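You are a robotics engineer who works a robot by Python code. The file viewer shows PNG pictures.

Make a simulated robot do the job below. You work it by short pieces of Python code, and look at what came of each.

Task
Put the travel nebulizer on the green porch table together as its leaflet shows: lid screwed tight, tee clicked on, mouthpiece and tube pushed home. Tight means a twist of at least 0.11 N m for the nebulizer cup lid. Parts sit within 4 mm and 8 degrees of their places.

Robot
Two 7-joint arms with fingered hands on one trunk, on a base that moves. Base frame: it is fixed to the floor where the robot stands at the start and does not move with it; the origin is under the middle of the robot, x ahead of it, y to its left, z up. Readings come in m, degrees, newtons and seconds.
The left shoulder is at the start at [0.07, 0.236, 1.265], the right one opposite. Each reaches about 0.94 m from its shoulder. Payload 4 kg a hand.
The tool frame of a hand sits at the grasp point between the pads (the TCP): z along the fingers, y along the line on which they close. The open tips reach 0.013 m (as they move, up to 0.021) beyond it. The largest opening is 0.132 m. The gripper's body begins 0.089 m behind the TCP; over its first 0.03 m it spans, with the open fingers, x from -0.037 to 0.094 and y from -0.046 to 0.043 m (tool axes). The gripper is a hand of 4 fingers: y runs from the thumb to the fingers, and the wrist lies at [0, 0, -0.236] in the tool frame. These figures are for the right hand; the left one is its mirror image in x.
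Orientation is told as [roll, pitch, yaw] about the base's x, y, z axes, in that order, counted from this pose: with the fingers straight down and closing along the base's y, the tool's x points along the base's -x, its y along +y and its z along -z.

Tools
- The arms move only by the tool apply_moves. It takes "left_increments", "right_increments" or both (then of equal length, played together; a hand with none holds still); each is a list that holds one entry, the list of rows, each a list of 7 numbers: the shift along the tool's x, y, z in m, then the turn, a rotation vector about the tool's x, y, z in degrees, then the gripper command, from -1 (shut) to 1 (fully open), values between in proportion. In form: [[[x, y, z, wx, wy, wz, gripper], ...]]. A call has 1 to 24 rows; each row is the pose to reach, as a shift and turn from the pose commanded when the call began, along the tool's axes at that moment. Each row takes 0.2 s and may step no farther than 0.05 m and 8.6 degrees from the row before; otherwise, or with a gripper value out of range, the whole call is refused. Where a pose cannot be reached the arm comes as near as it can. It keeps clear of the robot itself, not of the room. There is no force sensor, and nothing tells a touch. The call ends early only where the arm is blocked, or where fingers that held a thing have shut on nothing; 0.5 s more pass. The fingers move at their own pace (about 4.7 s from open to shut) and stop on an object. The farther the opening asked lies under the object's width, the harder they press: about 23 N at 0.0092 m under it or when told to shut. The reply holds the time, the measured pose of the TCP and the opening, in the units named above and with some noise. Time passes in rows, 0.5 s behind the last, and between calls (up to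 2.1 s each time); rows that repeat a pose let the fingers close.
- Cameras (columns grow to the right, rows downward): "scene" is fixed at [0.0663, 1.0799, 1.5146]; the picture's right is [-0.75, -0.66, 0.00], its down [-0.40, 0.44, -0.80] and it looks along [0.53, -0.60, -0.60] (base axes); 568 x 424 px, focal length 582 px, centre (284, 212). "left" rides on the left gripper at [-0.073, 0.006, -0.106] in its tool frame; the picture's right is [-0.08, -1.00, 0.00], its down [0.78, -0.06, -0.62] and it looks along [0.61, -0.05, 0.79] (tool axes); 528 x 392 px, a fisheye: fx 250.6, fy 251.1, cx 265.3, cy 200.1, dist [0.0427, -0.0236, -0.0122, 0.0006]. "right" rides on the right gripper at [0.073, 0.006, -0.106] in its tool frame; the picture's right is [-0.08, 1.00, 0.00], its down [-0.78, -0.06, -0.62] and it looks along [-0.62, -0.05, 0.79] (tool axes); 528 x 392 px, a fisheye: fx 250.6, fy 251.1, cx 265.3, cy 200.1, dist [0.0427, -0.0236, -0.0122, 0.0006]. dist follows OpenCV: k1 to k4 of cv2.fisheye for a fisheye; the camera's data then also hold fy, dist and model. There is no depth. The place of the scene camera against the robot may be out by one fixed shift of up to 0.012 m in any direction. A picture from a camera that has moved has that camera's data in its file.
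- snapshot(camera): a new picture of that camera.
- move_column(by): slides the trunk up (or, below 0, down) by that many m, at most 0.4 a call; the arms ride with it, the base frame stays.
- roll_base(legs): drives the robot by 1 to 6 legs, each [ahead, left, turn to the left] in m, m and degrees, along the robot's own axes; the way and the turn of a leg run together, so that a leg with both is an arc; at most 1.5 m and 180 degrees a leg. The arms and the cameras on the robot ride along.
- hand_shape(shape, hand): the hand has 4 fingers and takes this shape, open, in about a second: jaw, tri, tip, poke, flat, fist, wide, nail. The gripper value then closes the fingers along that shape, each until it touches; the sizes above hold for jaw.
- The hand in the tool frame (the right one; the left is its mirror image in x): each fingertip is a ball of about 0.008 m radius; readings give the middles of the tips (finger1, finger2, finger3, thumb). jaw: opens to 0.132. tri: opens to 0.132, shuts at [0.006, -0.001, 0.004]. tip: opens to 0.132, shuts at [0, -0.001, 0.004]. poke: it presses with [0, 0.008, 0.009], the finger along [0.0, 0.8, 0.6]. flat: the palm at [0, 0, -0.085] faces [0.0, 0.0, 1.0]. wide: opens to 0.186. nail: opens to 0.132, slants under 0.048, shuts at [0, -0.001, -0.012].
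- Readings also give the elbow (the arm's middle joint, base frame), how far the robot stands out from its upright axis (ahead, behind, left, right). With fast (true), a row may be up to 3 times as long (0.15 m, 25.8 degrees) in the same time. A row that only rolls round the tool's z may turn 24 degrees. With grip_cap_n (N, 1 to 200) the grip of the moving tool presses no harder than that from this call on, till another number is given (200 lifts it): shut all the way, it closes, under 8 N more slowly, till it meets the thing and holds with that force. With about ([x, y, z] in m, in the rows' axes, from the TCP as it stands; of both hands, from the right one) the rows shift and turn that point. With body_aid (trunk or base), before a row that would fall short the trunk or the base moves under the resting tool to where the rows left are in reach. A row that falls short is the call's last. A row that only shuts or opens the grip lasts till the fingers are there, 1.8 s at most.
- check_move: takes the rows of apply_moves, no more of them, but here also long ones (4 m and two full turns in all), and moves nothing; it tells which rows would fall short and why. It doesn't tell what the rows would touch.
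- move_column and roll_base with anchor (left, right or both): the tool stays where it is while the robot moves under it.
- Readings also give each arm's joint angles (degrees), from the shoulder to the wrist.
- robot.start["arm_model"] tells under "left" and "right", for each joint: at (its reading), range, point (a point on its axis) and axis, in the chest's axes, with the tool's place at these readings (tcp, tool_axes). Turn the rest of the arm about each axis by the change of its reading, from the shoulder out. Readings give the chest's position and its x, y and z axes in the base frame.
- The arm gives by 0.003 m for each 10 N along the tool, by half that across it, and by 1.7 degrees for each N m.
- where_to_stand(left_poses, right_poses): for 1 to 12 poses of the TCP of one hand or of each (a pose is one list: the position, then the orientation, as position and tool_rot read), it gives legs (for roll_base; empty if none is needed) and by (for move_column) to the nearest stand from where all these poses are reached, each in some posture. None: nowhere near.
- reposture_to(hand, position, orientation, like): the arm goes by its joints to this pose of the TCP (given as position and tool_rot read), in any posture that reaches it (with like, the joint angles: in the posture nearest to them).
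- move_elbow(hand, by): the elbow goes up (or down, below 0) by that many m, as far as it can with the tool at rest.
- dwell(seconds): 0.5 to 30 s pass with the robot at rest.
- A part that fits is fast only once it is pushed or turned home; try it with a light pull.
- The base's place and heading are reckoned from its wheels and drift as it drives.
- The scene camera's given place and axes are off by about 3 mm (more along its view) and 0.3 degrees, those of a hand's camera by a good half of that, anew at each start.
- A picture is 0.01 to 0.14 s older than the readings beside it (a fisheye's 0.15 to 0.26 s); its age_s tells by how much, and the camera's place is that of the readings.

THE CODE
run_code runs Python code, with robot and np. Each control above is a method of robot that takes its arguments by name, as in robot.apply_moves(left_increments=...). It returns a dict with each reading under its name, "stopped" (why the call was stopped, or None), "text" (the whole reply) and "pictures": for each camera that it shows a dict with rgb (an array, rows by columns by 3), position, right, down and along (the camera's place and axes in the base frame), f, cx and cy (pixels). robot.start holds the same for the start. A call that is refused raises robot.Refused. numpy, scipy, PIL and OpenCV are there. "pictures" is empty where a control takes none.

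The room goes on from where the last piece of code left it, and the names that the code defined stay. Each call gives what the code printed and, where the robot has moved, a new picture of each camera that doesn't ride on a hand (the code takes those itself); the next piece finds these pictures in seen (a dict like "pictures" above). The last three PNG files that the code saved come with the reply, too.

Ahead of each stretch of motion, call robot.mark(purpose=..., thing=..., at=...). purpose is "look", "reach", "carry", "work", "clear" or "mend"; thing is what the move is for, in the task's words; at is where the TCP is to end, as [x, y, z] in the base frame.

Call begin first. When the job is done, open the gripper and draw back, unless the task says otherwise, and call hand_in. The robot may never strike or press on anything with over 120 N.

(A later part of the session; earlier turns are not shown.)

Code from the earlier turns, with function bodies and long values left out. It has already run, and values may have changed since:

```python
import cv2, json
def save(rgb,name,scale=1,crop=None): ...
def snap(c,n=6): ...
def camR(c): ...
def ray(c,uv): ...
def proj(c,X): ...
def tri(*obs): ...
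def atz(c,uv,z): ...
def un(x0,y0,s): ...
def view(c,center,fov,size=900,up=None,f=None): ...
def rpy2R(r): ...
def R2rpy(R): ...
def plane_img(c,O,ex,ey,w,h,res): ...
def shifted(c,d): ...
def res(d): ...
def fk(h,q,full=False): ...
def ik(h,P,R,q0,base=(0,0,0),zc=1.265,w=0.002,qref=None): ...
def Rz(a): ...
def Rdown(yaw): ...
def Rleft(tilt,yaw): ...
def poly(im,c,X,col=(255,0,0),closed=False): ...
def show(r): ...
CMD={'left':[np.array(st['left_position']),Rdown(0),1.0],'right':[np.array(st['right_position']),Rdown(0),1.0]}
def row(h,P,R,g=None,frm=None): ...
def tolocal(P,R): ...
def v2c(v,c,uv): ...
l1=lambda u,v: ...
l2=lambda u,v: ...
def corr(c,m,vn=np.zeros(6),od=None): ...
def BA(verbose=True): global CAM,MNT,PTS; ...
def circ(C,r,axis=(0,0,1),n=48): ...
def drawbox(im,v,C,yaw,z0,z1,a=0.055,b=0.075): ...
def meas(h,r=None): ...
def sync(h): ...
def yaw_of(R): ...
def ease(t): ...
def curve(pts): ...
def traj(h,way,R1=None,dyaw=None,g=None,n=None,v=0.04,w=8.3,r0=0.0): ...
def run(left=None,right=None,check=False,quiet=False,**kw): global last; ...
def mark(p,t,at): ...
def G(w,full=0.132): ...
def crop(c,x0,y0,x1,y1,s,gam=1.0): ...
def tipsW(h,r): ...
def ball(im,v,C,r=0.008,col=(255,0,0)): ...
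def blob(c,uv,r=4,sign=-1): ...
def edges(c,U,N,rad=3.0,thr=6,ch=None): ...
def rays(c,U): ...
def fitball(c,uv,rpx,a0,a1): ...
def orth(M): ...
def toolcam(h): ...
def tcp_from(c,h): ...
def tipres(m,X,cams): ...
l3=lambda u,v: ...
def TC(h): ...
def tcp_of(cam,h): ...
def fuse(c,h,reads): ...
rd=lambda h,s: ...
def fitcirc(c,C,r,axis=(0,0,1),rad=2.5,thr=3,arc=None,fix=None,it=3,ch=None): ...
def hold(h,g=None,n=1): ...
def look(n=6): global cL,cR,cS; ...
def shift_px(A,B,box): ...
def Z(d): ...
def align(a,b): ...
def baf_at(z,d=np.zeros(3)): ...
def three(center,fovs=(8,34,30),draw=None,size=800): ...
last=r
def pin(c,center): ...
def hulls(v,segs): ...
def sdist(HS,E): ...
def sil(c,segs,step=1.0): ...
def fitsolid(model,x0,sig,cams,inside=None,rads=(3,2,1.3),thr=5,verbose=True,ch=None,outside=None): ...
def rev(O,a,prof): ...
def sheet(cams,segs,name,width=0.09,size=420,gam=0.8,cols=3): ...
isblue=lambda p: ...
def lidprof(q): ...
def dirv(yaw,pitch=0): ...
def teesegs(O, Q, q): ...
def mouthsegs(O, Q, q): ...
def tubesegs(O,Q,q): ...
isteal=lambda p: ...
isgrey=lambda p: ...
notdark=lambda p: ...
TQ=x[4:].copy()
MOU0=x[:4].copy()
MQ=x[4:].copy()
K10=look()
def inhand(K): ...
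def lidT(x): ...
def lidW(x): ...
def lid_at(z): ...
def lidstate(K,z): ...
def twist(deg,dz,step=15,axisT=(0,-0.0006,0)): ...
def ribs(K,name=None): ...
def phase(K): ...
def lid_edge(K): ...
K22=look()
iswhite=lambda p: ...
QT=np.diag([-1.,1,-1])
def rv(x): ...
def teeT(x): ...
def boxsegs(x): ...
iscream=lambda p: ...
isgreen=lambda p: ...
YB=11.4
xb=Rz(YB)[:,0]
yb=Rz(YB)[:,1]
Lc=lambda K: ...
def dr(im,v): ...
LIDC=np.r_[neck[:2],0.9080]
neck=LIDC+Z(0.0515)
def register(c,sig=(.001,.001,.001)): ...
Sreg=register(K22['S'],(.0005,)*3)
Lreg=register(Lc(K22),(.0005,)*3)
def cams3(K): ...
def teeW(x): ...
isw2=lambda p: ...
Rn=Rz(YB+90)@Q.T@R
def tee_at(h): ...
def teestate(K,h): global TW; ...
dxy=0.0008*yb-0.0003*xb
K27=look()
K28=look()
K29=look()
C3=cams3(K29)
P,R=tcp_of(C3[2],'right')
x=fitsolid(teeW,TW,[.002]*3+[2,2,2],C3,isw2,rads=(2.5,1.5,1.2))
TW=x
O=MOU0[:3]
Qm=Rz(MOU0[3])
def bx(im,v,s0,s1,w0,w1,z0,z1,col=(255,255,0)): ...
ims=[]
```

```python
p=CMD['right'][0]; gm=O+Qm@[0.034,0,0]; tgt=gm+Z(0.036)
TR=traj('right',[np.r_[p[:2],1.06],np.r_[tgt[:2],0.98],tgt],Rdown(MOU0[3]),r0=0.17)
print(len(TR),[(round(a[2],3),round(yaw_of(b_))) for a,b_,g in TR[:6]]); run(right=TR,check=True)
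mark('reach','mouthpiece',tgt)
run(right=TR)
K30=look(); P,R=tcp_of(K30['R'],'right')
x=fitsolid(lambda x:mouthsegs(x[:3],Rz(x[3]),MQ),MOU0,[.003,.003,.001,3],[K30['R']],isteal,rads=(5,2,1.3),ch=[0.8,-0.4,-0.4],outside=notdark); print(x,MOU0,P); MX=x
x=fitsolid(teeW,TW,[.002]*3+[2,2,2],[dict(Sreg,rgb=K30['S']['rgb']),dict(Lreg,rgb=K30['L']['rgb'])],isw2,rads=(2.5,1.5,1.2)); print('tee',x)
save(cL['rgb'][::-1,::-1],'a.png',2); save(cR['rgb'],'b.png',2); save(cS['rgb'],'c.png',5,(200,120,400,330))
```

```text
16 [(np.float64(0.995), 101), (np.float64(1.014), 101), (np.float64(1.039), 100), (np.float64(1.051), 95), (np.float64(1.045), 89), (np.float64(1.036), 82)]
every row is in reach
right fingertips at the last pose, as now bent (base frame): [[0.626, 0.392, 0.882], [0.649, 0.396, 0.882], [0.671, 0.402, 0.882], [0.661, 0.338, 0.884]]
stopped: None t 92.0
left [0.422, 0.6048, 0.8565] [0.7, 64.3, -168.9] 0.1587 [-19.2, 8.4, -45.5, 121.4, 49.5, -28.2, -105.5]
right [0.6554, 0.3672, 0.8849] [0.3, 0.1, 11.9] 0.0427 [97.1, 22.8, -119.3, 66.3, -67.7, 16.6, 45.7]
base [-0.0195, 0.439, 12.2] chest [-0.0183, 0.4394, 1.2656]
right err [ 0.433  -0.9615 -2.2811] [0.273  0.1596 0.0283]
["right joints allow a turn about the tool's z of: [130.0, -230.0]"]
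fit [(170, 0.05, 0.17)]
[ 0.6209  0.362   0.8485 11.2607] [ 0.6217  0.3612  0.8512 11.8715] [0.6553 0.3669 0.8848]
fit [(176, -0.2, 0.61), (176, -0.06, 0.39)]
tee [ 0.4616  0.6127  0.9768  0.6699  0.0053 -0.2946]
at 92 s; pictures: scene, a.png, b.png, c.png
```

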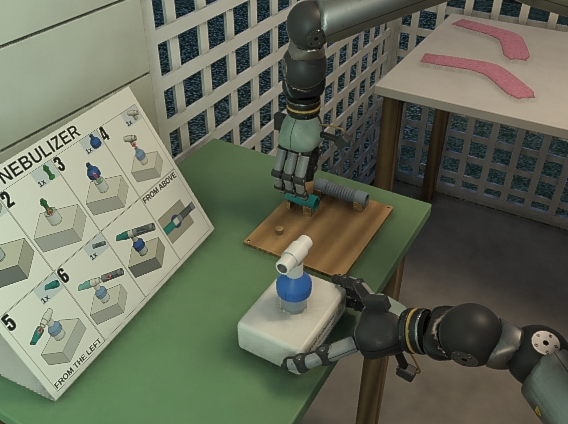

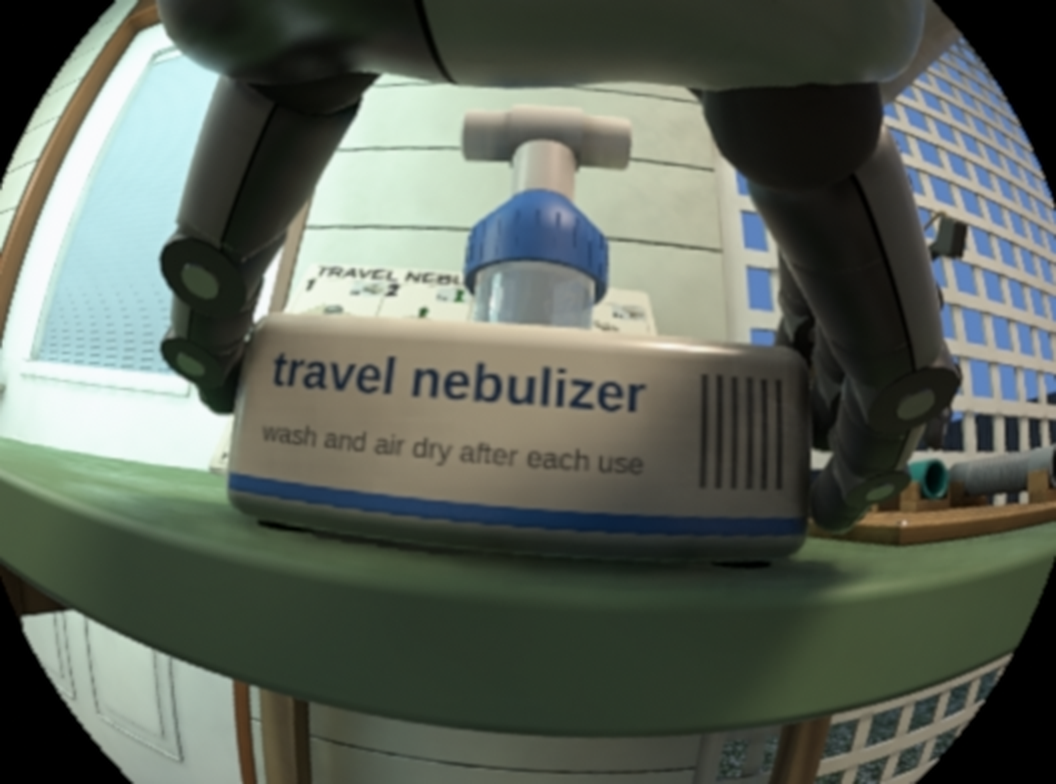

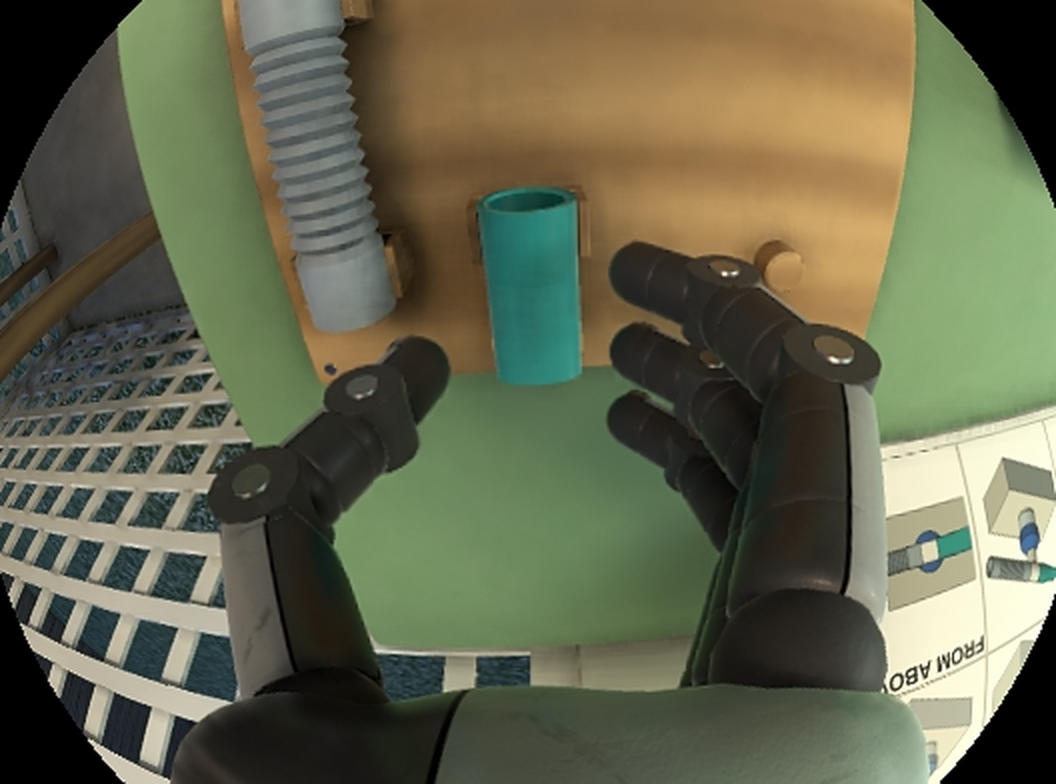

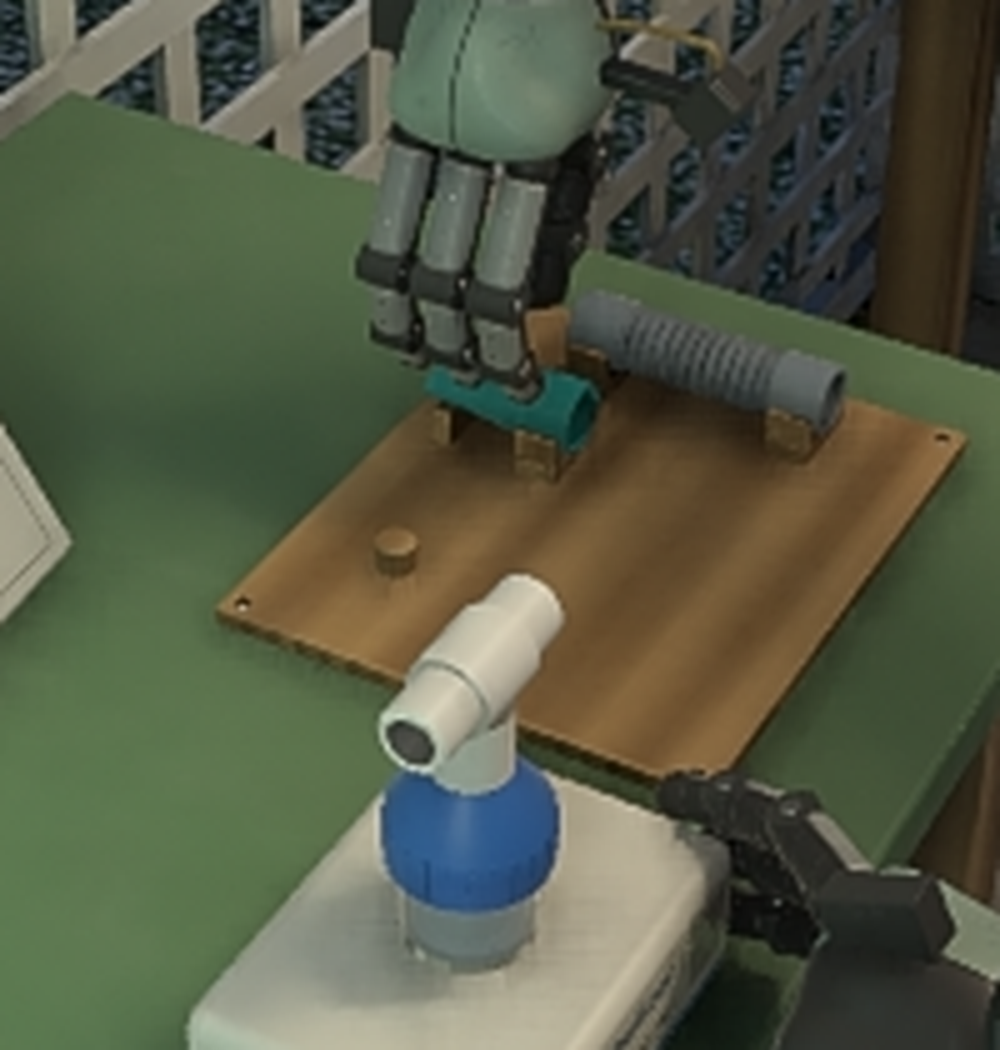

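```python
def mouthsegs(O,Q,q):
    t=np.linspace(0,2*np.pi,40,endpoint=False); el=lambda s_,w,h:O+s_*Q[:,0]+w*np.cos(t)[:,None]*Q[:,1]+h*np.sin(t)[:,None]*Q[:,2]
    rg=[el(0,q[0],q[0]),el(q[1],q[0],q[0]),el(q[2]-0.014,q[5],q[6]),el(q[2],q[3],q[4])]
    return [np.concatenate(p) for p in zip(rg,rg[1:])]
cams=[CAM['R3'],CAM['R4'],CAM['R9'],K30['R'],K10['R'],K22['R']]
x=fitsolid(lambda x:mouthsegs(x[:3],Rz(x[3]),x[4:]),np.r_[MOU0,.014,.022,.062,.014,.006,.014,.007],[.003]*3+[5]+[.002,.0002]+[.002]*5,cams[:5],isteal,ch=[0.8,-0.4,-0.4],outside=notdark); print(x)
MOU0=x[:4].copy(); MQ=x[4:].copy(); sheet(cams,mouthsegs(x[:3],Rz(x[3]),MQ),'a.png',0.095)
x=fitsolid(lambda x:mouthsegs(x[:3],Rz(x[3]),MQ),MOU0,[.003,.003,.0005,3],[K30['R']],isteal,rads=(5,2,1.3),ch=[0.8,-0.4,-0.4],outside=notdark); print(x); MX=x
CMD['right'][0]=P; CMD['right'][1]=R
tgt=MX[:3]+Rz(MX[3])@[0.034,0,0]; tgt[2]=(MX[2]+0.8512)/2+0.0042
mark('reach','mouthpiece',tgt)
run(right=traj('right',[tgt],Rdown(11.6),v=0.012))
K31=look(); print(last['right_fingertips'])
def mouT(x): return mouthsegs(x[:3],rv(x[3:6])@QT,MQ)
def handpic(K,segs,name='b.png',box=(180,80,360,260),s=5):
    v=crop(inhand(K),*box,s,0.8)
    for u in proj(v,sil(v,segs)[1]): cv2.circle(v['rgb'],(int(u[0]),int(u[1])),1,(255,0,0),-1)
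    save(v['rgb'],name)
x=fitsolid(mouT,[.034,0,.0045,0,0,0],[.003]*3+[.3,.3,3],[inhand(K31)],isteal,rads=(5,2,1.3),ch=[0.8,-0.4,-0.4]); print(x); MT=x
handpic(K31,mouT(x)); save(cS['rgb'],'c.png',7,(230,130,390,260))
```

```text
fit [(102, -0.0, 0.2), (88, -0.09, 0.29), (124, -0.06, 0.26), (117, 0.03, 0.43), (83, 0.04, 0.1)]
[ 0.6216  0.3616  0.8511 11.6917  0.014   0.022   0.0614  0.0142  0.0068  0.0141  0.0069]
fit [(170, 0.04, 0.19)]
[ 0.6207  0.3619  0.849  11.2987]
stopped: None t 93.8
left [0.422, 0.6048, 0.8565] [0.7, 64.3, -168.9] 0.1587 [-19.2, 8.4, -45.5, 121.4, 49.6, -28.2, -105.5]
right [0.6532, 0.3691, 0.8561] [-0.1, -0.1, 11.5] 0.0427 [93.8, 21.8, -119.6, 64.4, -65.7, 14.9, 46.1]
base [-0.0195, 0.439, 12.2] chest [-0.0184, 0.4394, 1.2656]
right err [-0.8718  0.5022  1.7782] [-0.078  -0.118  -0.1001]
["right joints allow a turn about the tool's z of: [140.0, -230.0]"]
[[0.023, 0.03, 0.005], [-0.0007, 0.0291, 0.0046], [-0.0222, 0.0296, 0.0046], [-0.0002, -0.0308, 0.003]]
fit [(175, 0.04, 0.18)]
[ 0.0341 -0.0002  0.0034  0.0004  0.7155 -0.2184]
at 94 s; pictures: scene, a.png, b.png, c.png
```

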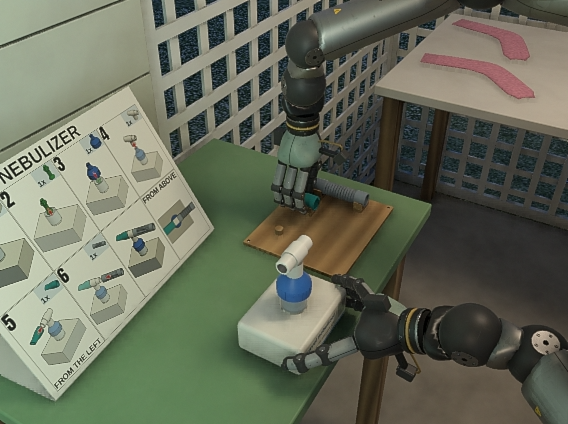

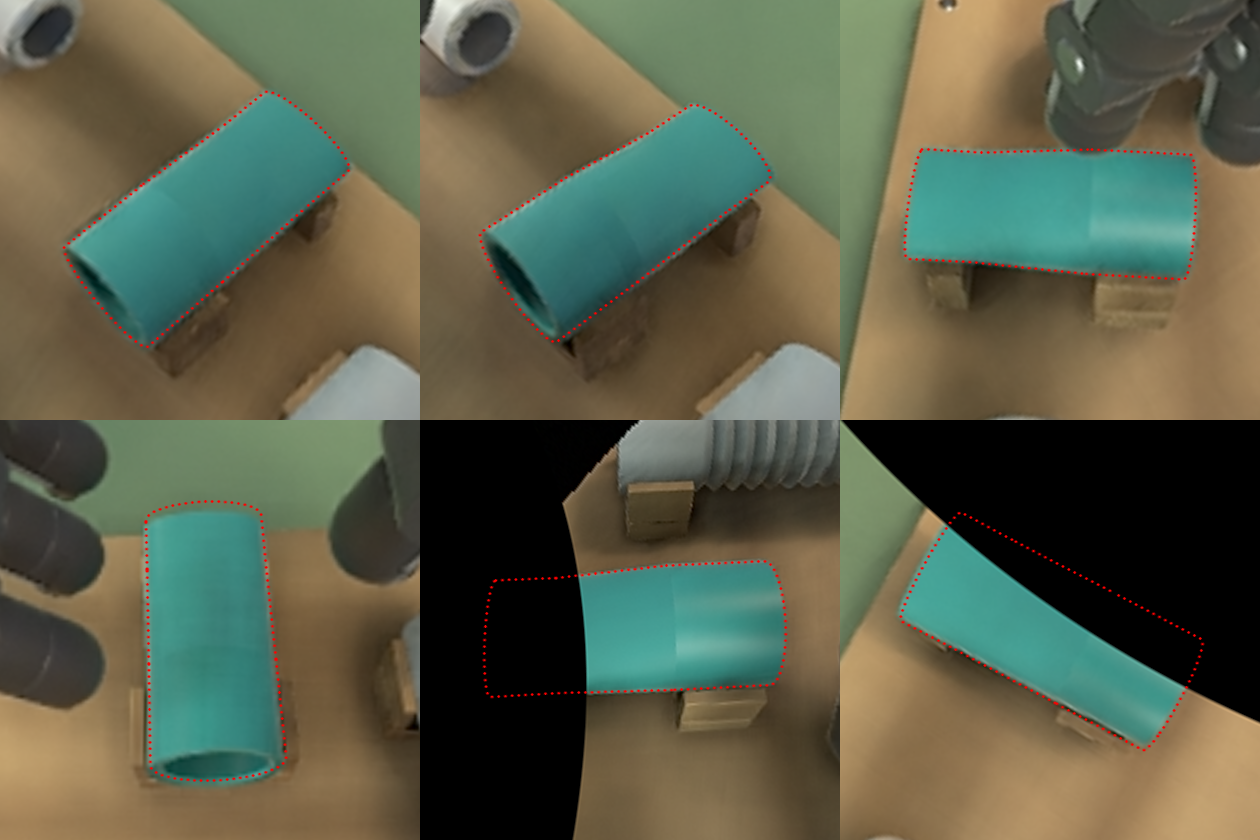

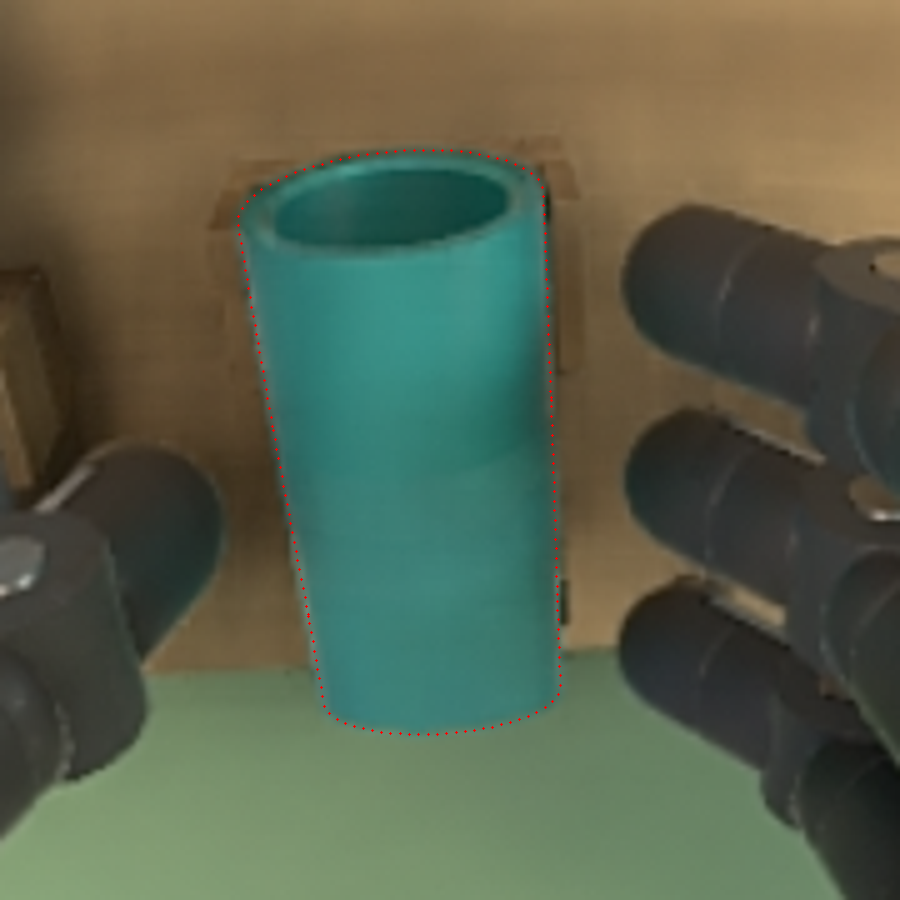

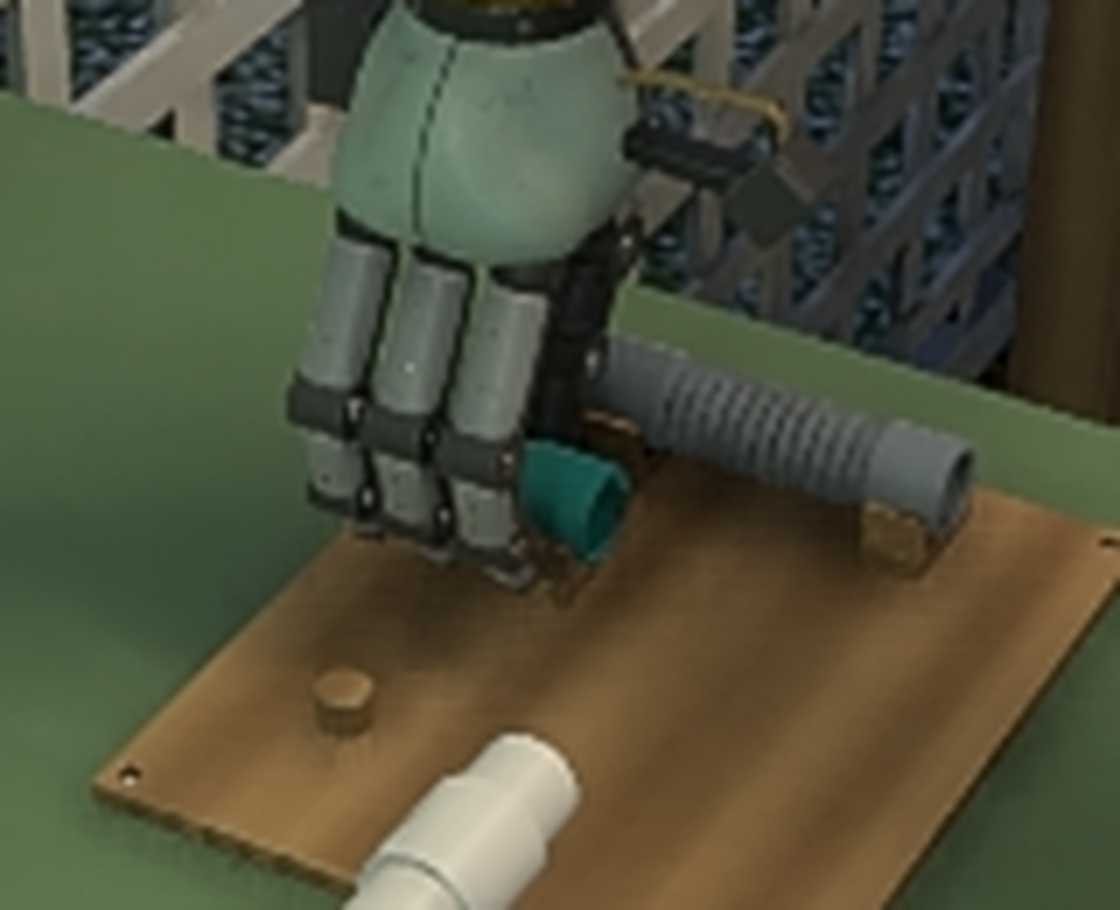

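```python
run(right=hold('right',-1),grip_cap_n=10,quiet=True)
K32=look(); print(last['right_gripper_width'],last['right_fingertips'])
x=fitsolid(mouT,MT,[.003]*3+[.3,3,3],[inhand(K32)],isteal,rads=(5,2,1.3),ch=[0.8,-0.4,-0.4]); print(x); handpic(K32,mouT(x),'a.png')
if np.abs(x[4:]).max()<4:
    P,R,g=CMD['right']; mark('carry','mouthpiece',P+Z(0.03))
    run(right=[(P+Z(h),R,-1) for h in(0.003,0.007,0.012,0.02,0.03)])
    K33=look(); print(last['right_fingertips'])
    x=fitsolid(mouT,x,[.003]*3+[.3,3,3],[inhand(K33)],isteal,rads=(6,3,1.3),ch=[0.8,-0.4,-0.4]); print(x); handpic(K33,mouT(x)); MT=x
save(cS['rgb'],'c.png',7,(230,130,390,260))
```

```text
0.026 [[0.0226, 0.0221, 0.0051], [0.0003, 0.0195, 0.0044], [-0.0227, 0.0201, 0.0045], [0.001, -0.0223, 0.0032]]
fit [(169, -0.0, 0.22)]
[ 0.0337 -0.0007  0.0028  0.0398  1.7419  0.3839]
stopped: None t 97.1
left [0.422, 0.6048, 0.8565] [0.7, 64.3, -168.9] 0.1587 [-19.2, 8.4, -45.5, 121.4, 49.6, -28.2, -105.5]
right [0.6538, 0.3698, 0.8864] [-0.1, -0.1, 11.5] 0.0253 [96.8, 22.9, -118.3, 66.7, -68.6, 15.5, 46.4]
base [-0.0195, 0.439, 12.2] chest [-0.0184, 0.4393, 1.2656]
right err [-0.2718  1.2022  2.0782] [-0.078  -0.118  -0.1001]
["right joints allow a turn about the tool's z of: [130.0, -230.0]"]
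[[0.0227, 0.0201, 0.0047], [-0.0007, 0.0201, 0.0059], [-0.0227, 0.0201, 0.0045], [0.001, -0.0223, 0.0032]]
fit [(175, -0.03, 0.2)]
[ 0.0336 -0.0001  0.0045  0.0886  0.1376  0.9685]
at 97 s; pictures: scene, a.png, b.png, c.png
```

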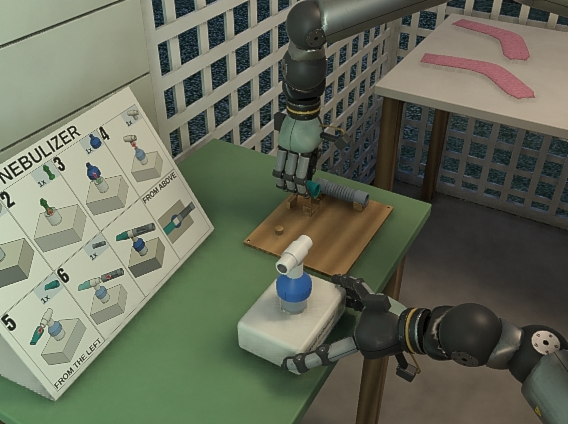

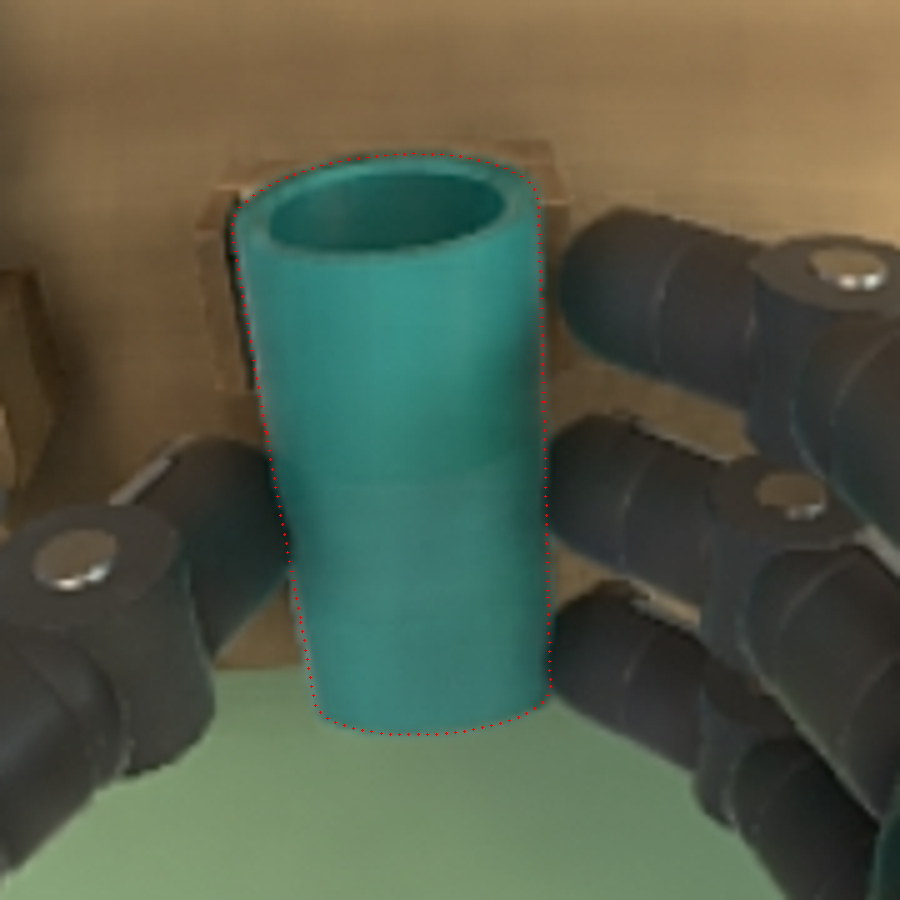

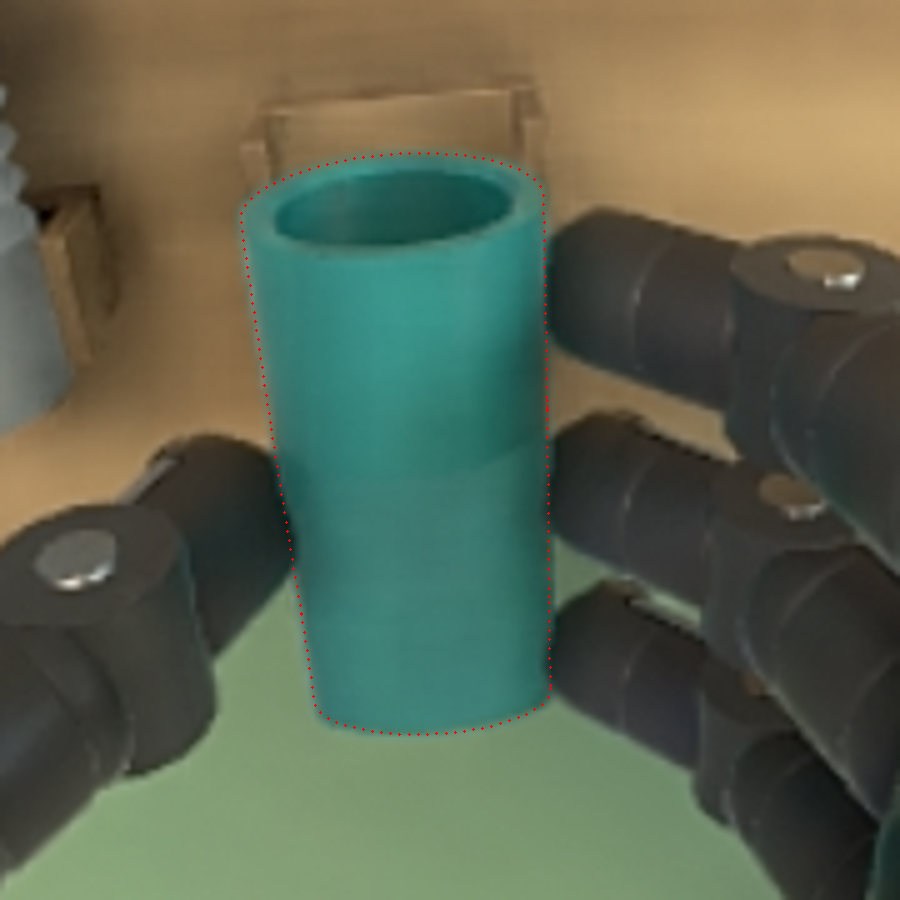

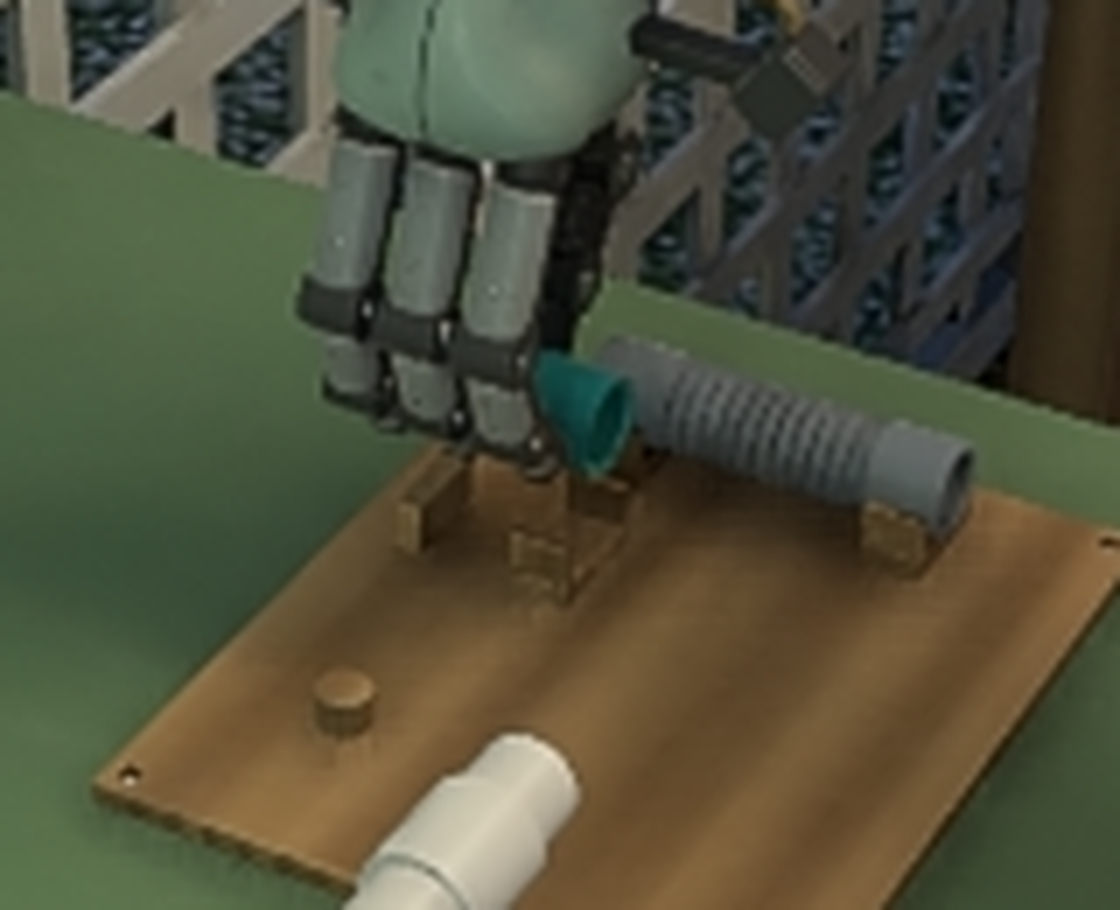

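```python
TEE=np.r_[LIDC[:2],0.9766]
P,R=tcp_of(K33['R'],'right'); CMD['right'][0]=P; CMD['right'][1]=R
tgt=TEE+0.079*yb+Z(0.0042)-np.array([0.0,0.001,0.0005])
TR=traj('right',[np.array([0.585,0.50,1.025]),tgt+0.03*xb+0.008*yb+Z(0.05),tgt],Rdown(YB+90+0.7))
print(len(TR),[(((a-TEE)@Rz(YB))*1000).round().tolist() for a,b_,g in TR]); run(right=TR,check=True)
mark('carry','mouthpiece',tgt)
run(right=TR,grip_cap_n=200)
def dr(im,v): poly(im,v,[TEE-0.05*yb,TEE+0.12*yb],(255,255,0))
K34=three(TEE+0.045*yb,(11,48,58),draw=dr); print(last['right_fingertips'])
x=fitsolid(mouT,MT,[.003]*3+[.3,3,3],[inhand(K34)],isteal,rads=(6,3,1.3),ch=[0.8,-0.4,-0.4]); print(x); MT=x
```

```text
16 [[137.0, -267.0, -81.0], [133.0, -253.0, -67.0], [128.0, -235.0, -49.0], [122.0, -214.0, -29.0], [115.0, -190.0, -6.0], [107.0, -165.0, 19.0], [98.0, -134.0, 39.0], [87.0, -97.0, 49.0], [75.0, -60.0, 50.0], [64.0, -23.0, 51.0], [53.0, 11.0, 52.0], [43.0, 44.0, 53.0], [31.0, 71.0, 49.0], [17.0, 83.0, 33.0], [7.0, 80.0, 15.0], [-0.0, 78.0, 4.0]]
every row is in reach
right fingertips at the last pose, as now bent (base frame): [[0.43, 0.663, 0.974], [0.426, 0.686, 0.973], [0.421, 0.708, 0.974], [0.467, 0.694, 0.976]]
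stopped: None t 101.1
left [0.422, 0.6049, 0.8565] [0.7, 64.3, -168.9] 0.1587 [-19.2, 8.2, -45.6, 121.3, 49.7, -28.2, -105.7]
right [0.4444, 0.691, 0.9781] [0.0, -0.2, 102.1] 0.0245 [112.6, -16.7, -117.9, 71.6, -63.0, 30.9, 1.1]
base [-0.0195, 0.439, 12.2] chest [-0.0193, 0.4419, 1.2662]
right err [-1.4893  1.6755 -2.2   ] [ 0.1956  0.0419 -0.    ]
["right joints allow a turn about the tool's z of: [180.0, -60.0]"]
[[0.0227, 0.0201, 0.0047], [0.0, 0.0191, 0.0066], [-0.0233, 0.0189, 0.0051], [0.0003, -0.021, 0.0032]]
fit [(151, -0.03, 0.27)]
[ 0.0331  0.0002  0.0061  0.1179 -1.0998  1.5736]
at 101 s; pictures: scene, S.png, L.png, R.png
```

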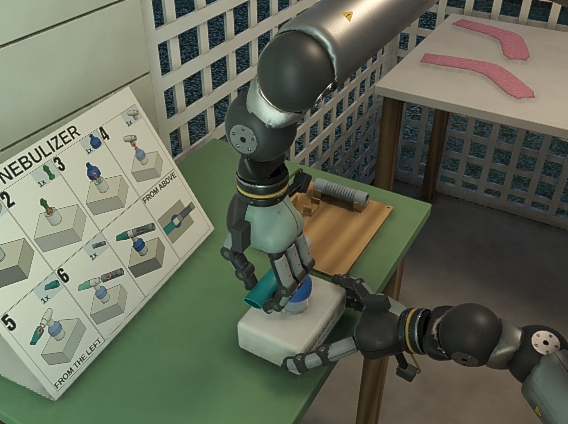

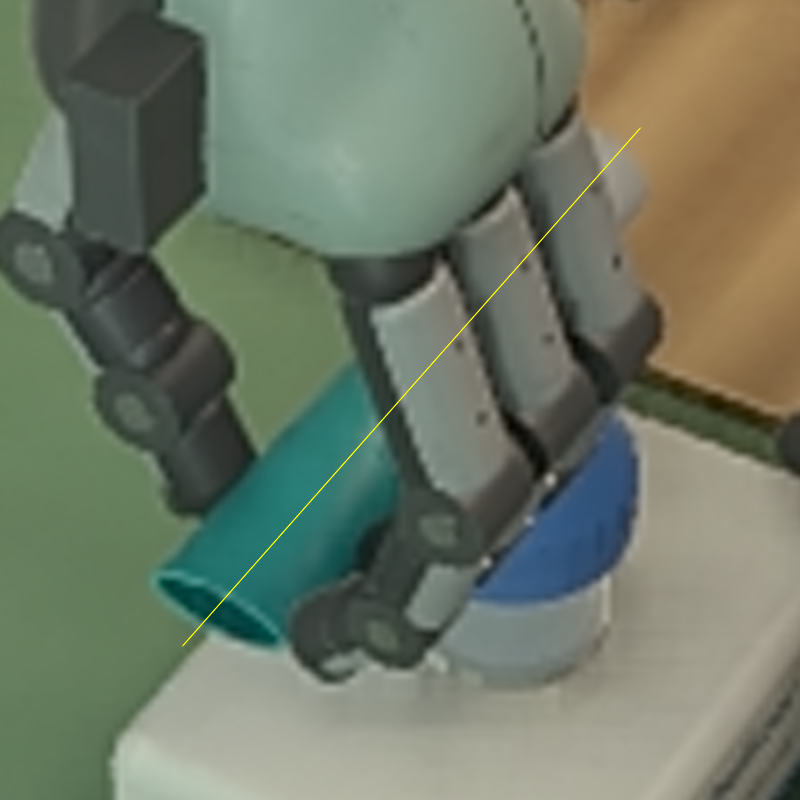

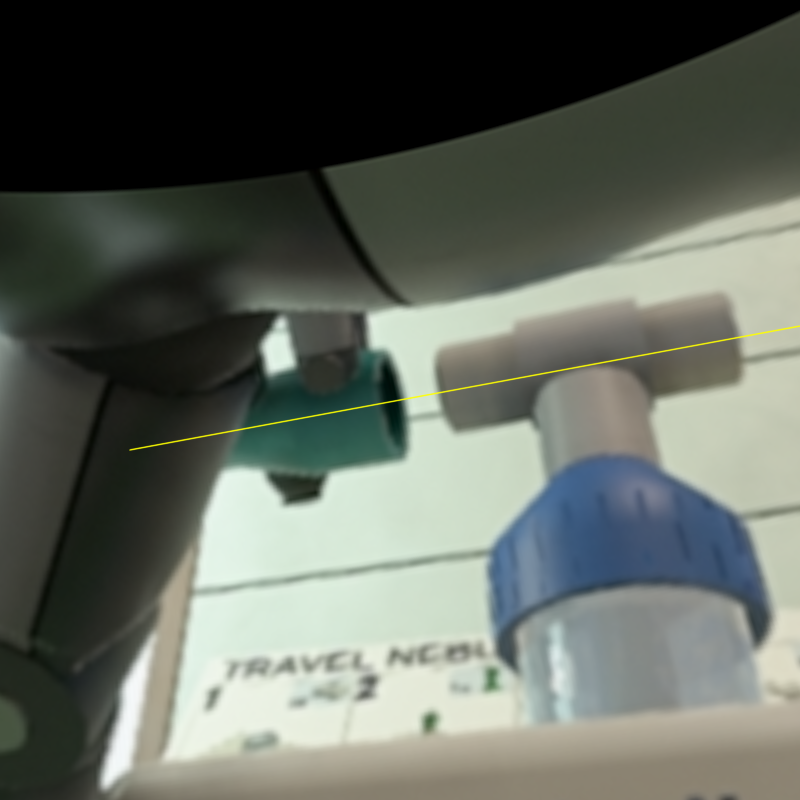

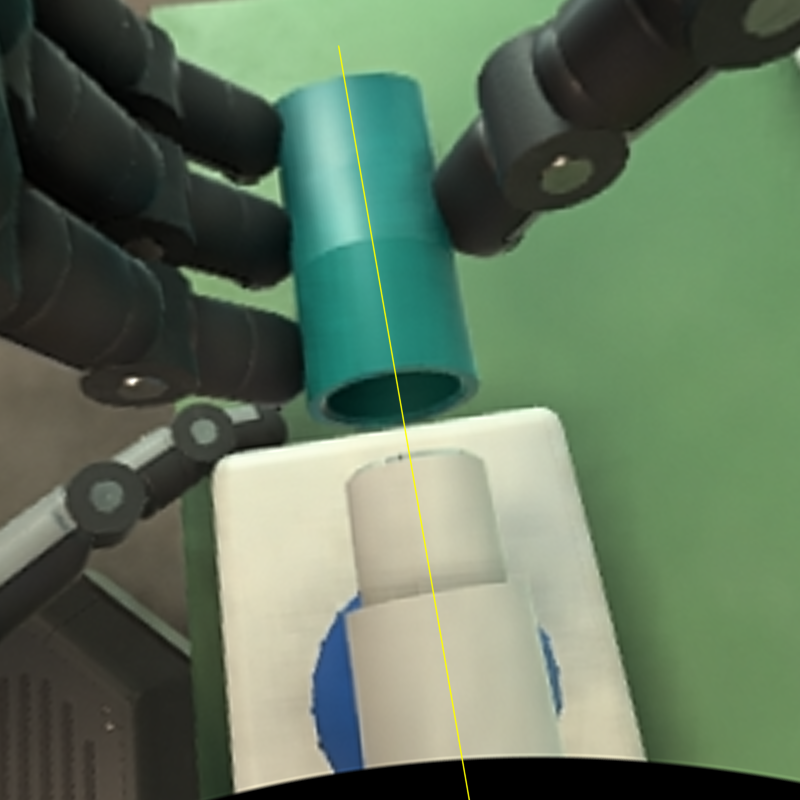

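```python
QB=Rz(YB+90)
def regtee(c,sig,verbose=True):
    x=fitsolid(lambda x:teesegs(x,QB,TQ)[:2],TEE,sig,[c],isw2,rads=(3,2,1.3),verbose=verbose); print('reg',(TEE-x)*1000)
    return shifted(c,TEE-x)
Sreg2=regtee(dict(Sreg,rgb=K30['S']['rgb']),(.0003,)*3); Lreg2=regtee(dict(Lreg,rgb=K30['L']['rgb']),(.0002,)*3)
def cams3t(K): return [dict(Sreg2,rgb=K['S']['rgb']),dict(Lreg2,rgb=K['L']['rgb']),regtee(K['R'],(.001,.001,.0003))]
C3=cams3t(K34); P,R=tcp_of(C3[2],'right')
print('tee in R',fitsolid(teeW,np.r_[TEE,0,0,0],[.001]*3+[.01,.01,2],[C3[2]],isw2,rads=(2,1.3)))
def mouW(x): return mouthsegs(x[:3],QB@rv(x[3:6]),MQ)
isteal2=lambda p:(p[:,1]>1.3*p[:,0])&(p[:,2]>1.15*p[:,0])&(p[:,1]>0.9*p[:,2])
x=fitsolid(mouW,np.r_[P+R@MT[:3],0,0,0],[.003]*3+[5,3,3],C3,isteal2,rads=(3,2,1.3)); MW=x
print(x,'socket',(x[:3]-TEE)@Rz(YB)*1000,'in hand',R.T@(x[:3]-P))
sheet(C3,mouW(x)+teesegs(TEE,QB,TQ),'a.png',0.15,600,0.7)
v=view(C3[0],x[:3]+0.055*yb,4,600,up=[0,0,1]); im=v['rgb'].astype(np.uint8); poly(im,v,mouW(x)[-1][40:],closed=True); save(im,'b.png')
```

```text
fit [(145, -0.33, 0.53)]
reg [-0.2471 -0.0071 -0.0387]
fit [(118, -0.44, 0.67)]
reg [-0.2782  0.189   0.0066]
fit [(102, -0.04, 0.18)]
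reg [-0.284   0.2615  0.0419]
fit [(108, -0.03, 0.18)]
tee in R [ 0.4616  0.6129  0.9765 -0.      0.0001  0.1527]
fit [(104, -0.28, 0.55), (91, -0.35, 0.46), (134, 0.01, 0.26)]
[ 0.4513  0.6581  0.9741 -4.3231 -0.887  -0.6084] socket [-1.0723 46.3732 -2.5074] in hand [0.0336 0.0002 0.0051]
at 101 s; pictures: a.png, b.png
```

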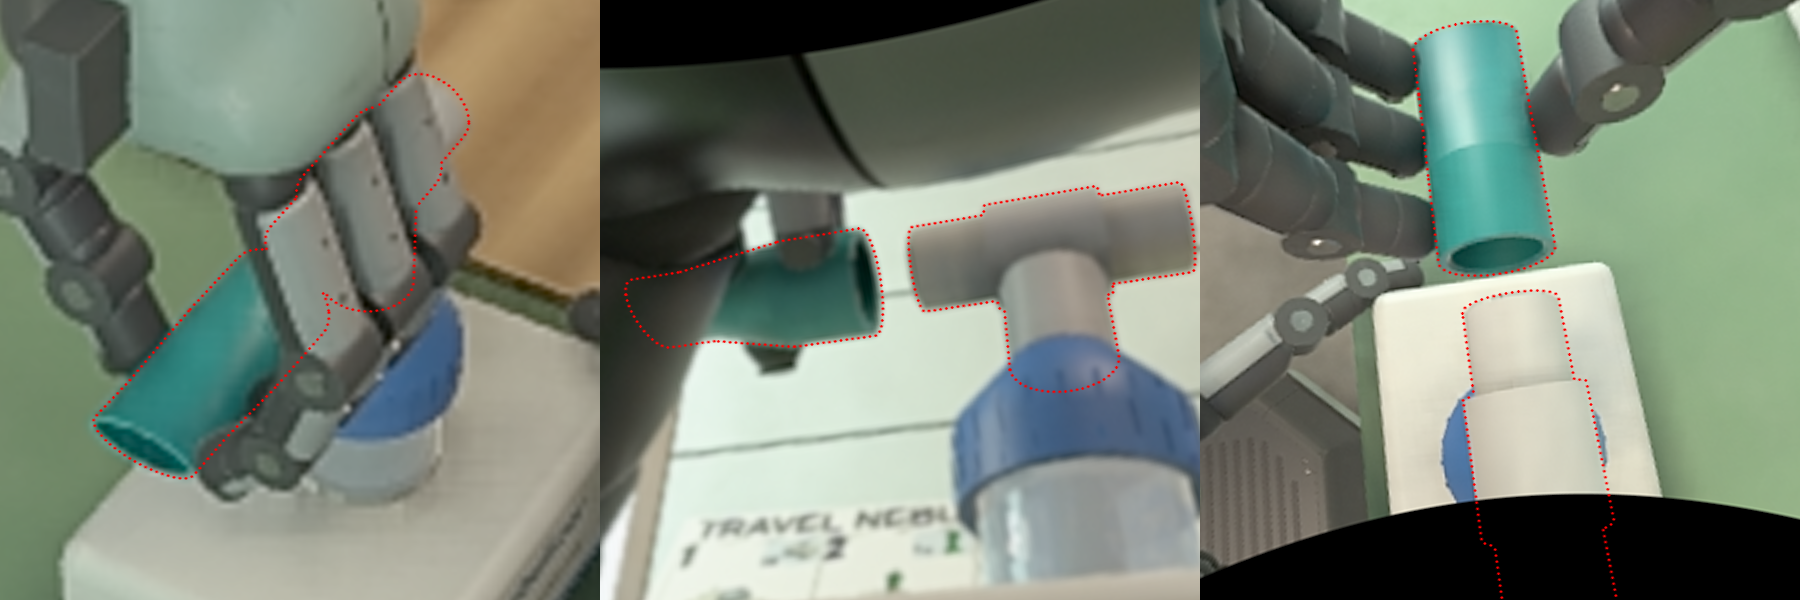

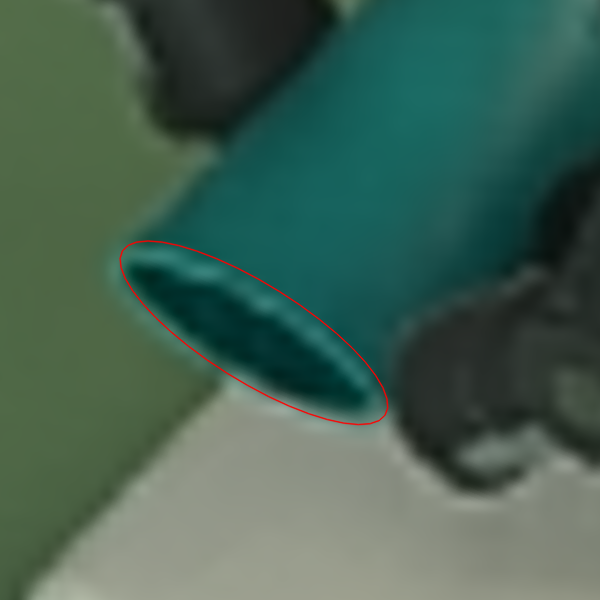

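```python
def mouth_roll(c,x,name='b.png'):
    Q=QB@rv(x[3:6]); tip=x[:3]+Q[:,0]*MQ[2]
    v=view(c,tip,3,450,up=[0,0,1]); g=cv2.GaussianBlur(v['rgb'][...,1],(0,0),2); out=[]
    lo=g[205:245,205:245].min(); iy,ix=np.unravel_index(g[205:245,205:245].argmin(),(40,40))
    for t in(18,24,30,36):
        n,lab=cv2.connectedComponents((g<lo+t).astype(np.uint8)); m=lab==lab[205+iy,205+ix]; yy,xx=np.nonzero(m)
        C=np.cov(xx,yy); w,V=np.linalg.eigh(C); out.append((round(np.degrees(np.arctan(V[1,1]/V[0,1])),1),np.round(2*np.sqrt(w)),round(xx.mean()),round(yy.mean())))
    print(out); t=np.linspace(0,2*np.pi,90,endpoint=False)
    for roll in(-6,-3,0,3,6):
        Q=QB@rv([roll,x[4],x[5]]); U=proj(v,tip+0.0125*np.cos(t)[:,None]*Q[:,1]+0.0042*np.sin(t)[:,None]*Q[:,2]); w,V=np.linalg.eigh(np.cov(U.T)); print(roll,round(np.degrees(np.arctan(V[1,1]/V[0,1])),1),np.round(np.sqrt(2*w)))
    save(255*(v['rgb']/255)**.7,name)
mouth_roll(dict(Sreg2,rgb=snap('scene',16)['rgb']),MW)
```

```text
[(np.float64(31.2), array([ 26., 125.]), 218, 230), (np.float64(31.1), array([ 27., 128.]), 219, 230), (np.float64(31.0), array([ 29., 131.]), 219, 230), (np.float64(30.9), array([ 30., 133.]), 219, 230)]
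-6 31.8 [ 30. 137.]
-3 30.0 [ 30. 135.]
0 28.2 [ 31. 133.]
3 26.3 [ 31. 131.]
6 24.4 [ 32. 128.]
at 101 s; pictures: b.png
```

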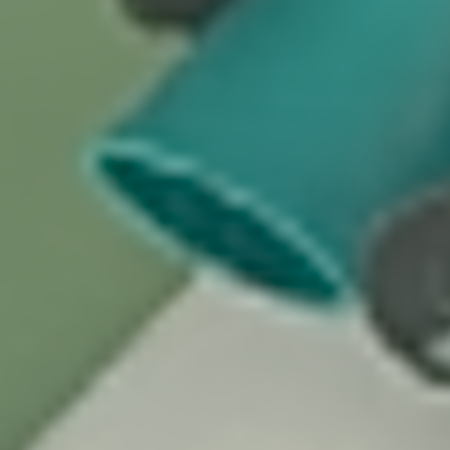

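```python
CMD['right'][0]=P; CMD['right'][1]=R
MW[3]=-4.5; Q=QB@rv(MW[3:6]); sockT=R.T@(MW[:3]-P); Rn=QB@Q.T@R
def mou_at(s,d=np.zeros(3)): return TEE+s*yb+d-Rn@sockT
def moustate(K):
    global MW,MT,C3
    C3=cams3t(K); P,R=tcp_of(C3[2],'right')
    MT=fitsolid(mouT,MT,[.003]*3+[.3,3,3],[inhand(K)],isteal,rads=(6,3,1.3),ch=[0.8,-0.4,-0.4],verbose=False); print('in hand',MT)
    x=fitsolid(mouW,np.r_[P+R@MT[:3],0,0,0],[.003]*3+[5,3,3],C3,isteal2,rads=(3,2,1.3)); MW=x
    print(x[3:],'socket',(x[:3]-TEE)@Rz(YB)*1000,'arm gives',(P-CMD['right'][0])@Rz(YB)*1000)
    print('box in left',shift_px(K30['L'],K['L'],(200,150,380,230)),'lid in left',shift_px(K30['L'],K['L'],(218,235,300,300)),'leaflet in left',shift_px(K30['L'],K['L'],(310,240,380,262)))
    sheet(C3,mouW(x)+teesegs(TEE,QB,TQ),'a.png',0.15,600,0.7)
TR=traj('right',[mou_at(0.037)],Rn,n=4); run(right=TR+[(mou_at(0.008),Rn,-1)],check=True)
mark('carry','mouthpiece',mou_at(0.014))
run(right=TR)
K35=look(); moustate(K35); mouth_roll(C3[0],MW)
```

```text
every row is in reach
right fingertips at the last pose, as now bent (base frame): [[0.439, 0.626, 0.978], [0.435, 0.648, 0.977], [0.43, 0.671, 0.977], [0.474, 0.657, 0.977]]
stopped: None t 102.4
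left [0.422, 0.6049, 0.8565] [0.7, 64.3, -168.9] 0.1587 [-19.2, 8.2, -45.6, 121.3, 49.7, -28.2, -105.7]
right [0.4477, 0.6817, 0.9817] [4.3, 0.8, 102.5] 0.0245 [112.2, -17.6, -120.1, 67.2, -64.3, 37.5, -3.4]
base [-0.0195, 0.439, 12.2] chest [-0.0192, 0.442, 1.2662]
right err [ 0.2725 -0.3967  0.3746] [-0.0984 -0.3014 -0.1925]
["right joints allow a turn about the tool's z of: [180.0, -60.0]"]
fit [(127, 0.02, 0.16)]
reg [ 0.5966  0.9356 -0.0816]
in hand [ 0.0332  0.0002  0.0061  0.1531 -1.1792  1.5247]
fit [(94, -0.48, 0.39), (82, -0.24, 0.45), (128, -0.0, 0.22)]
[ 0.716  -0.4884 -0.1594] socket [ 0.8944 36.216  -0.1705] arm gives [ 0.9742 -0.6727  0.2468]
box in left (array([-0.15, -0.01]), 0.985) lid in left (array([-0.2 ,  0.28]), 0.972) leaflet in left (array([-0.07,  0.01]), 0.999)
[(np.float64(26.7), array([ 25., 124.]), 223, 237), (np.float64(26.6), array([ 27., 126.]), 222, 237), (np.float64(26.6), array([ 28., 128.]), 222, 236), (np.float64(26.6), array([ 30., 131.]), 221, 236)]
-6 30.8 [ 30. 136.]
-3 29.0 [ 30. 135.]
0 27.2 [ 31. 133.]
3 25.2 [ 31. 130.]
6 23.3 [ 32. 128.]
at 102 s; pictures: scene, a.png, b.png
```

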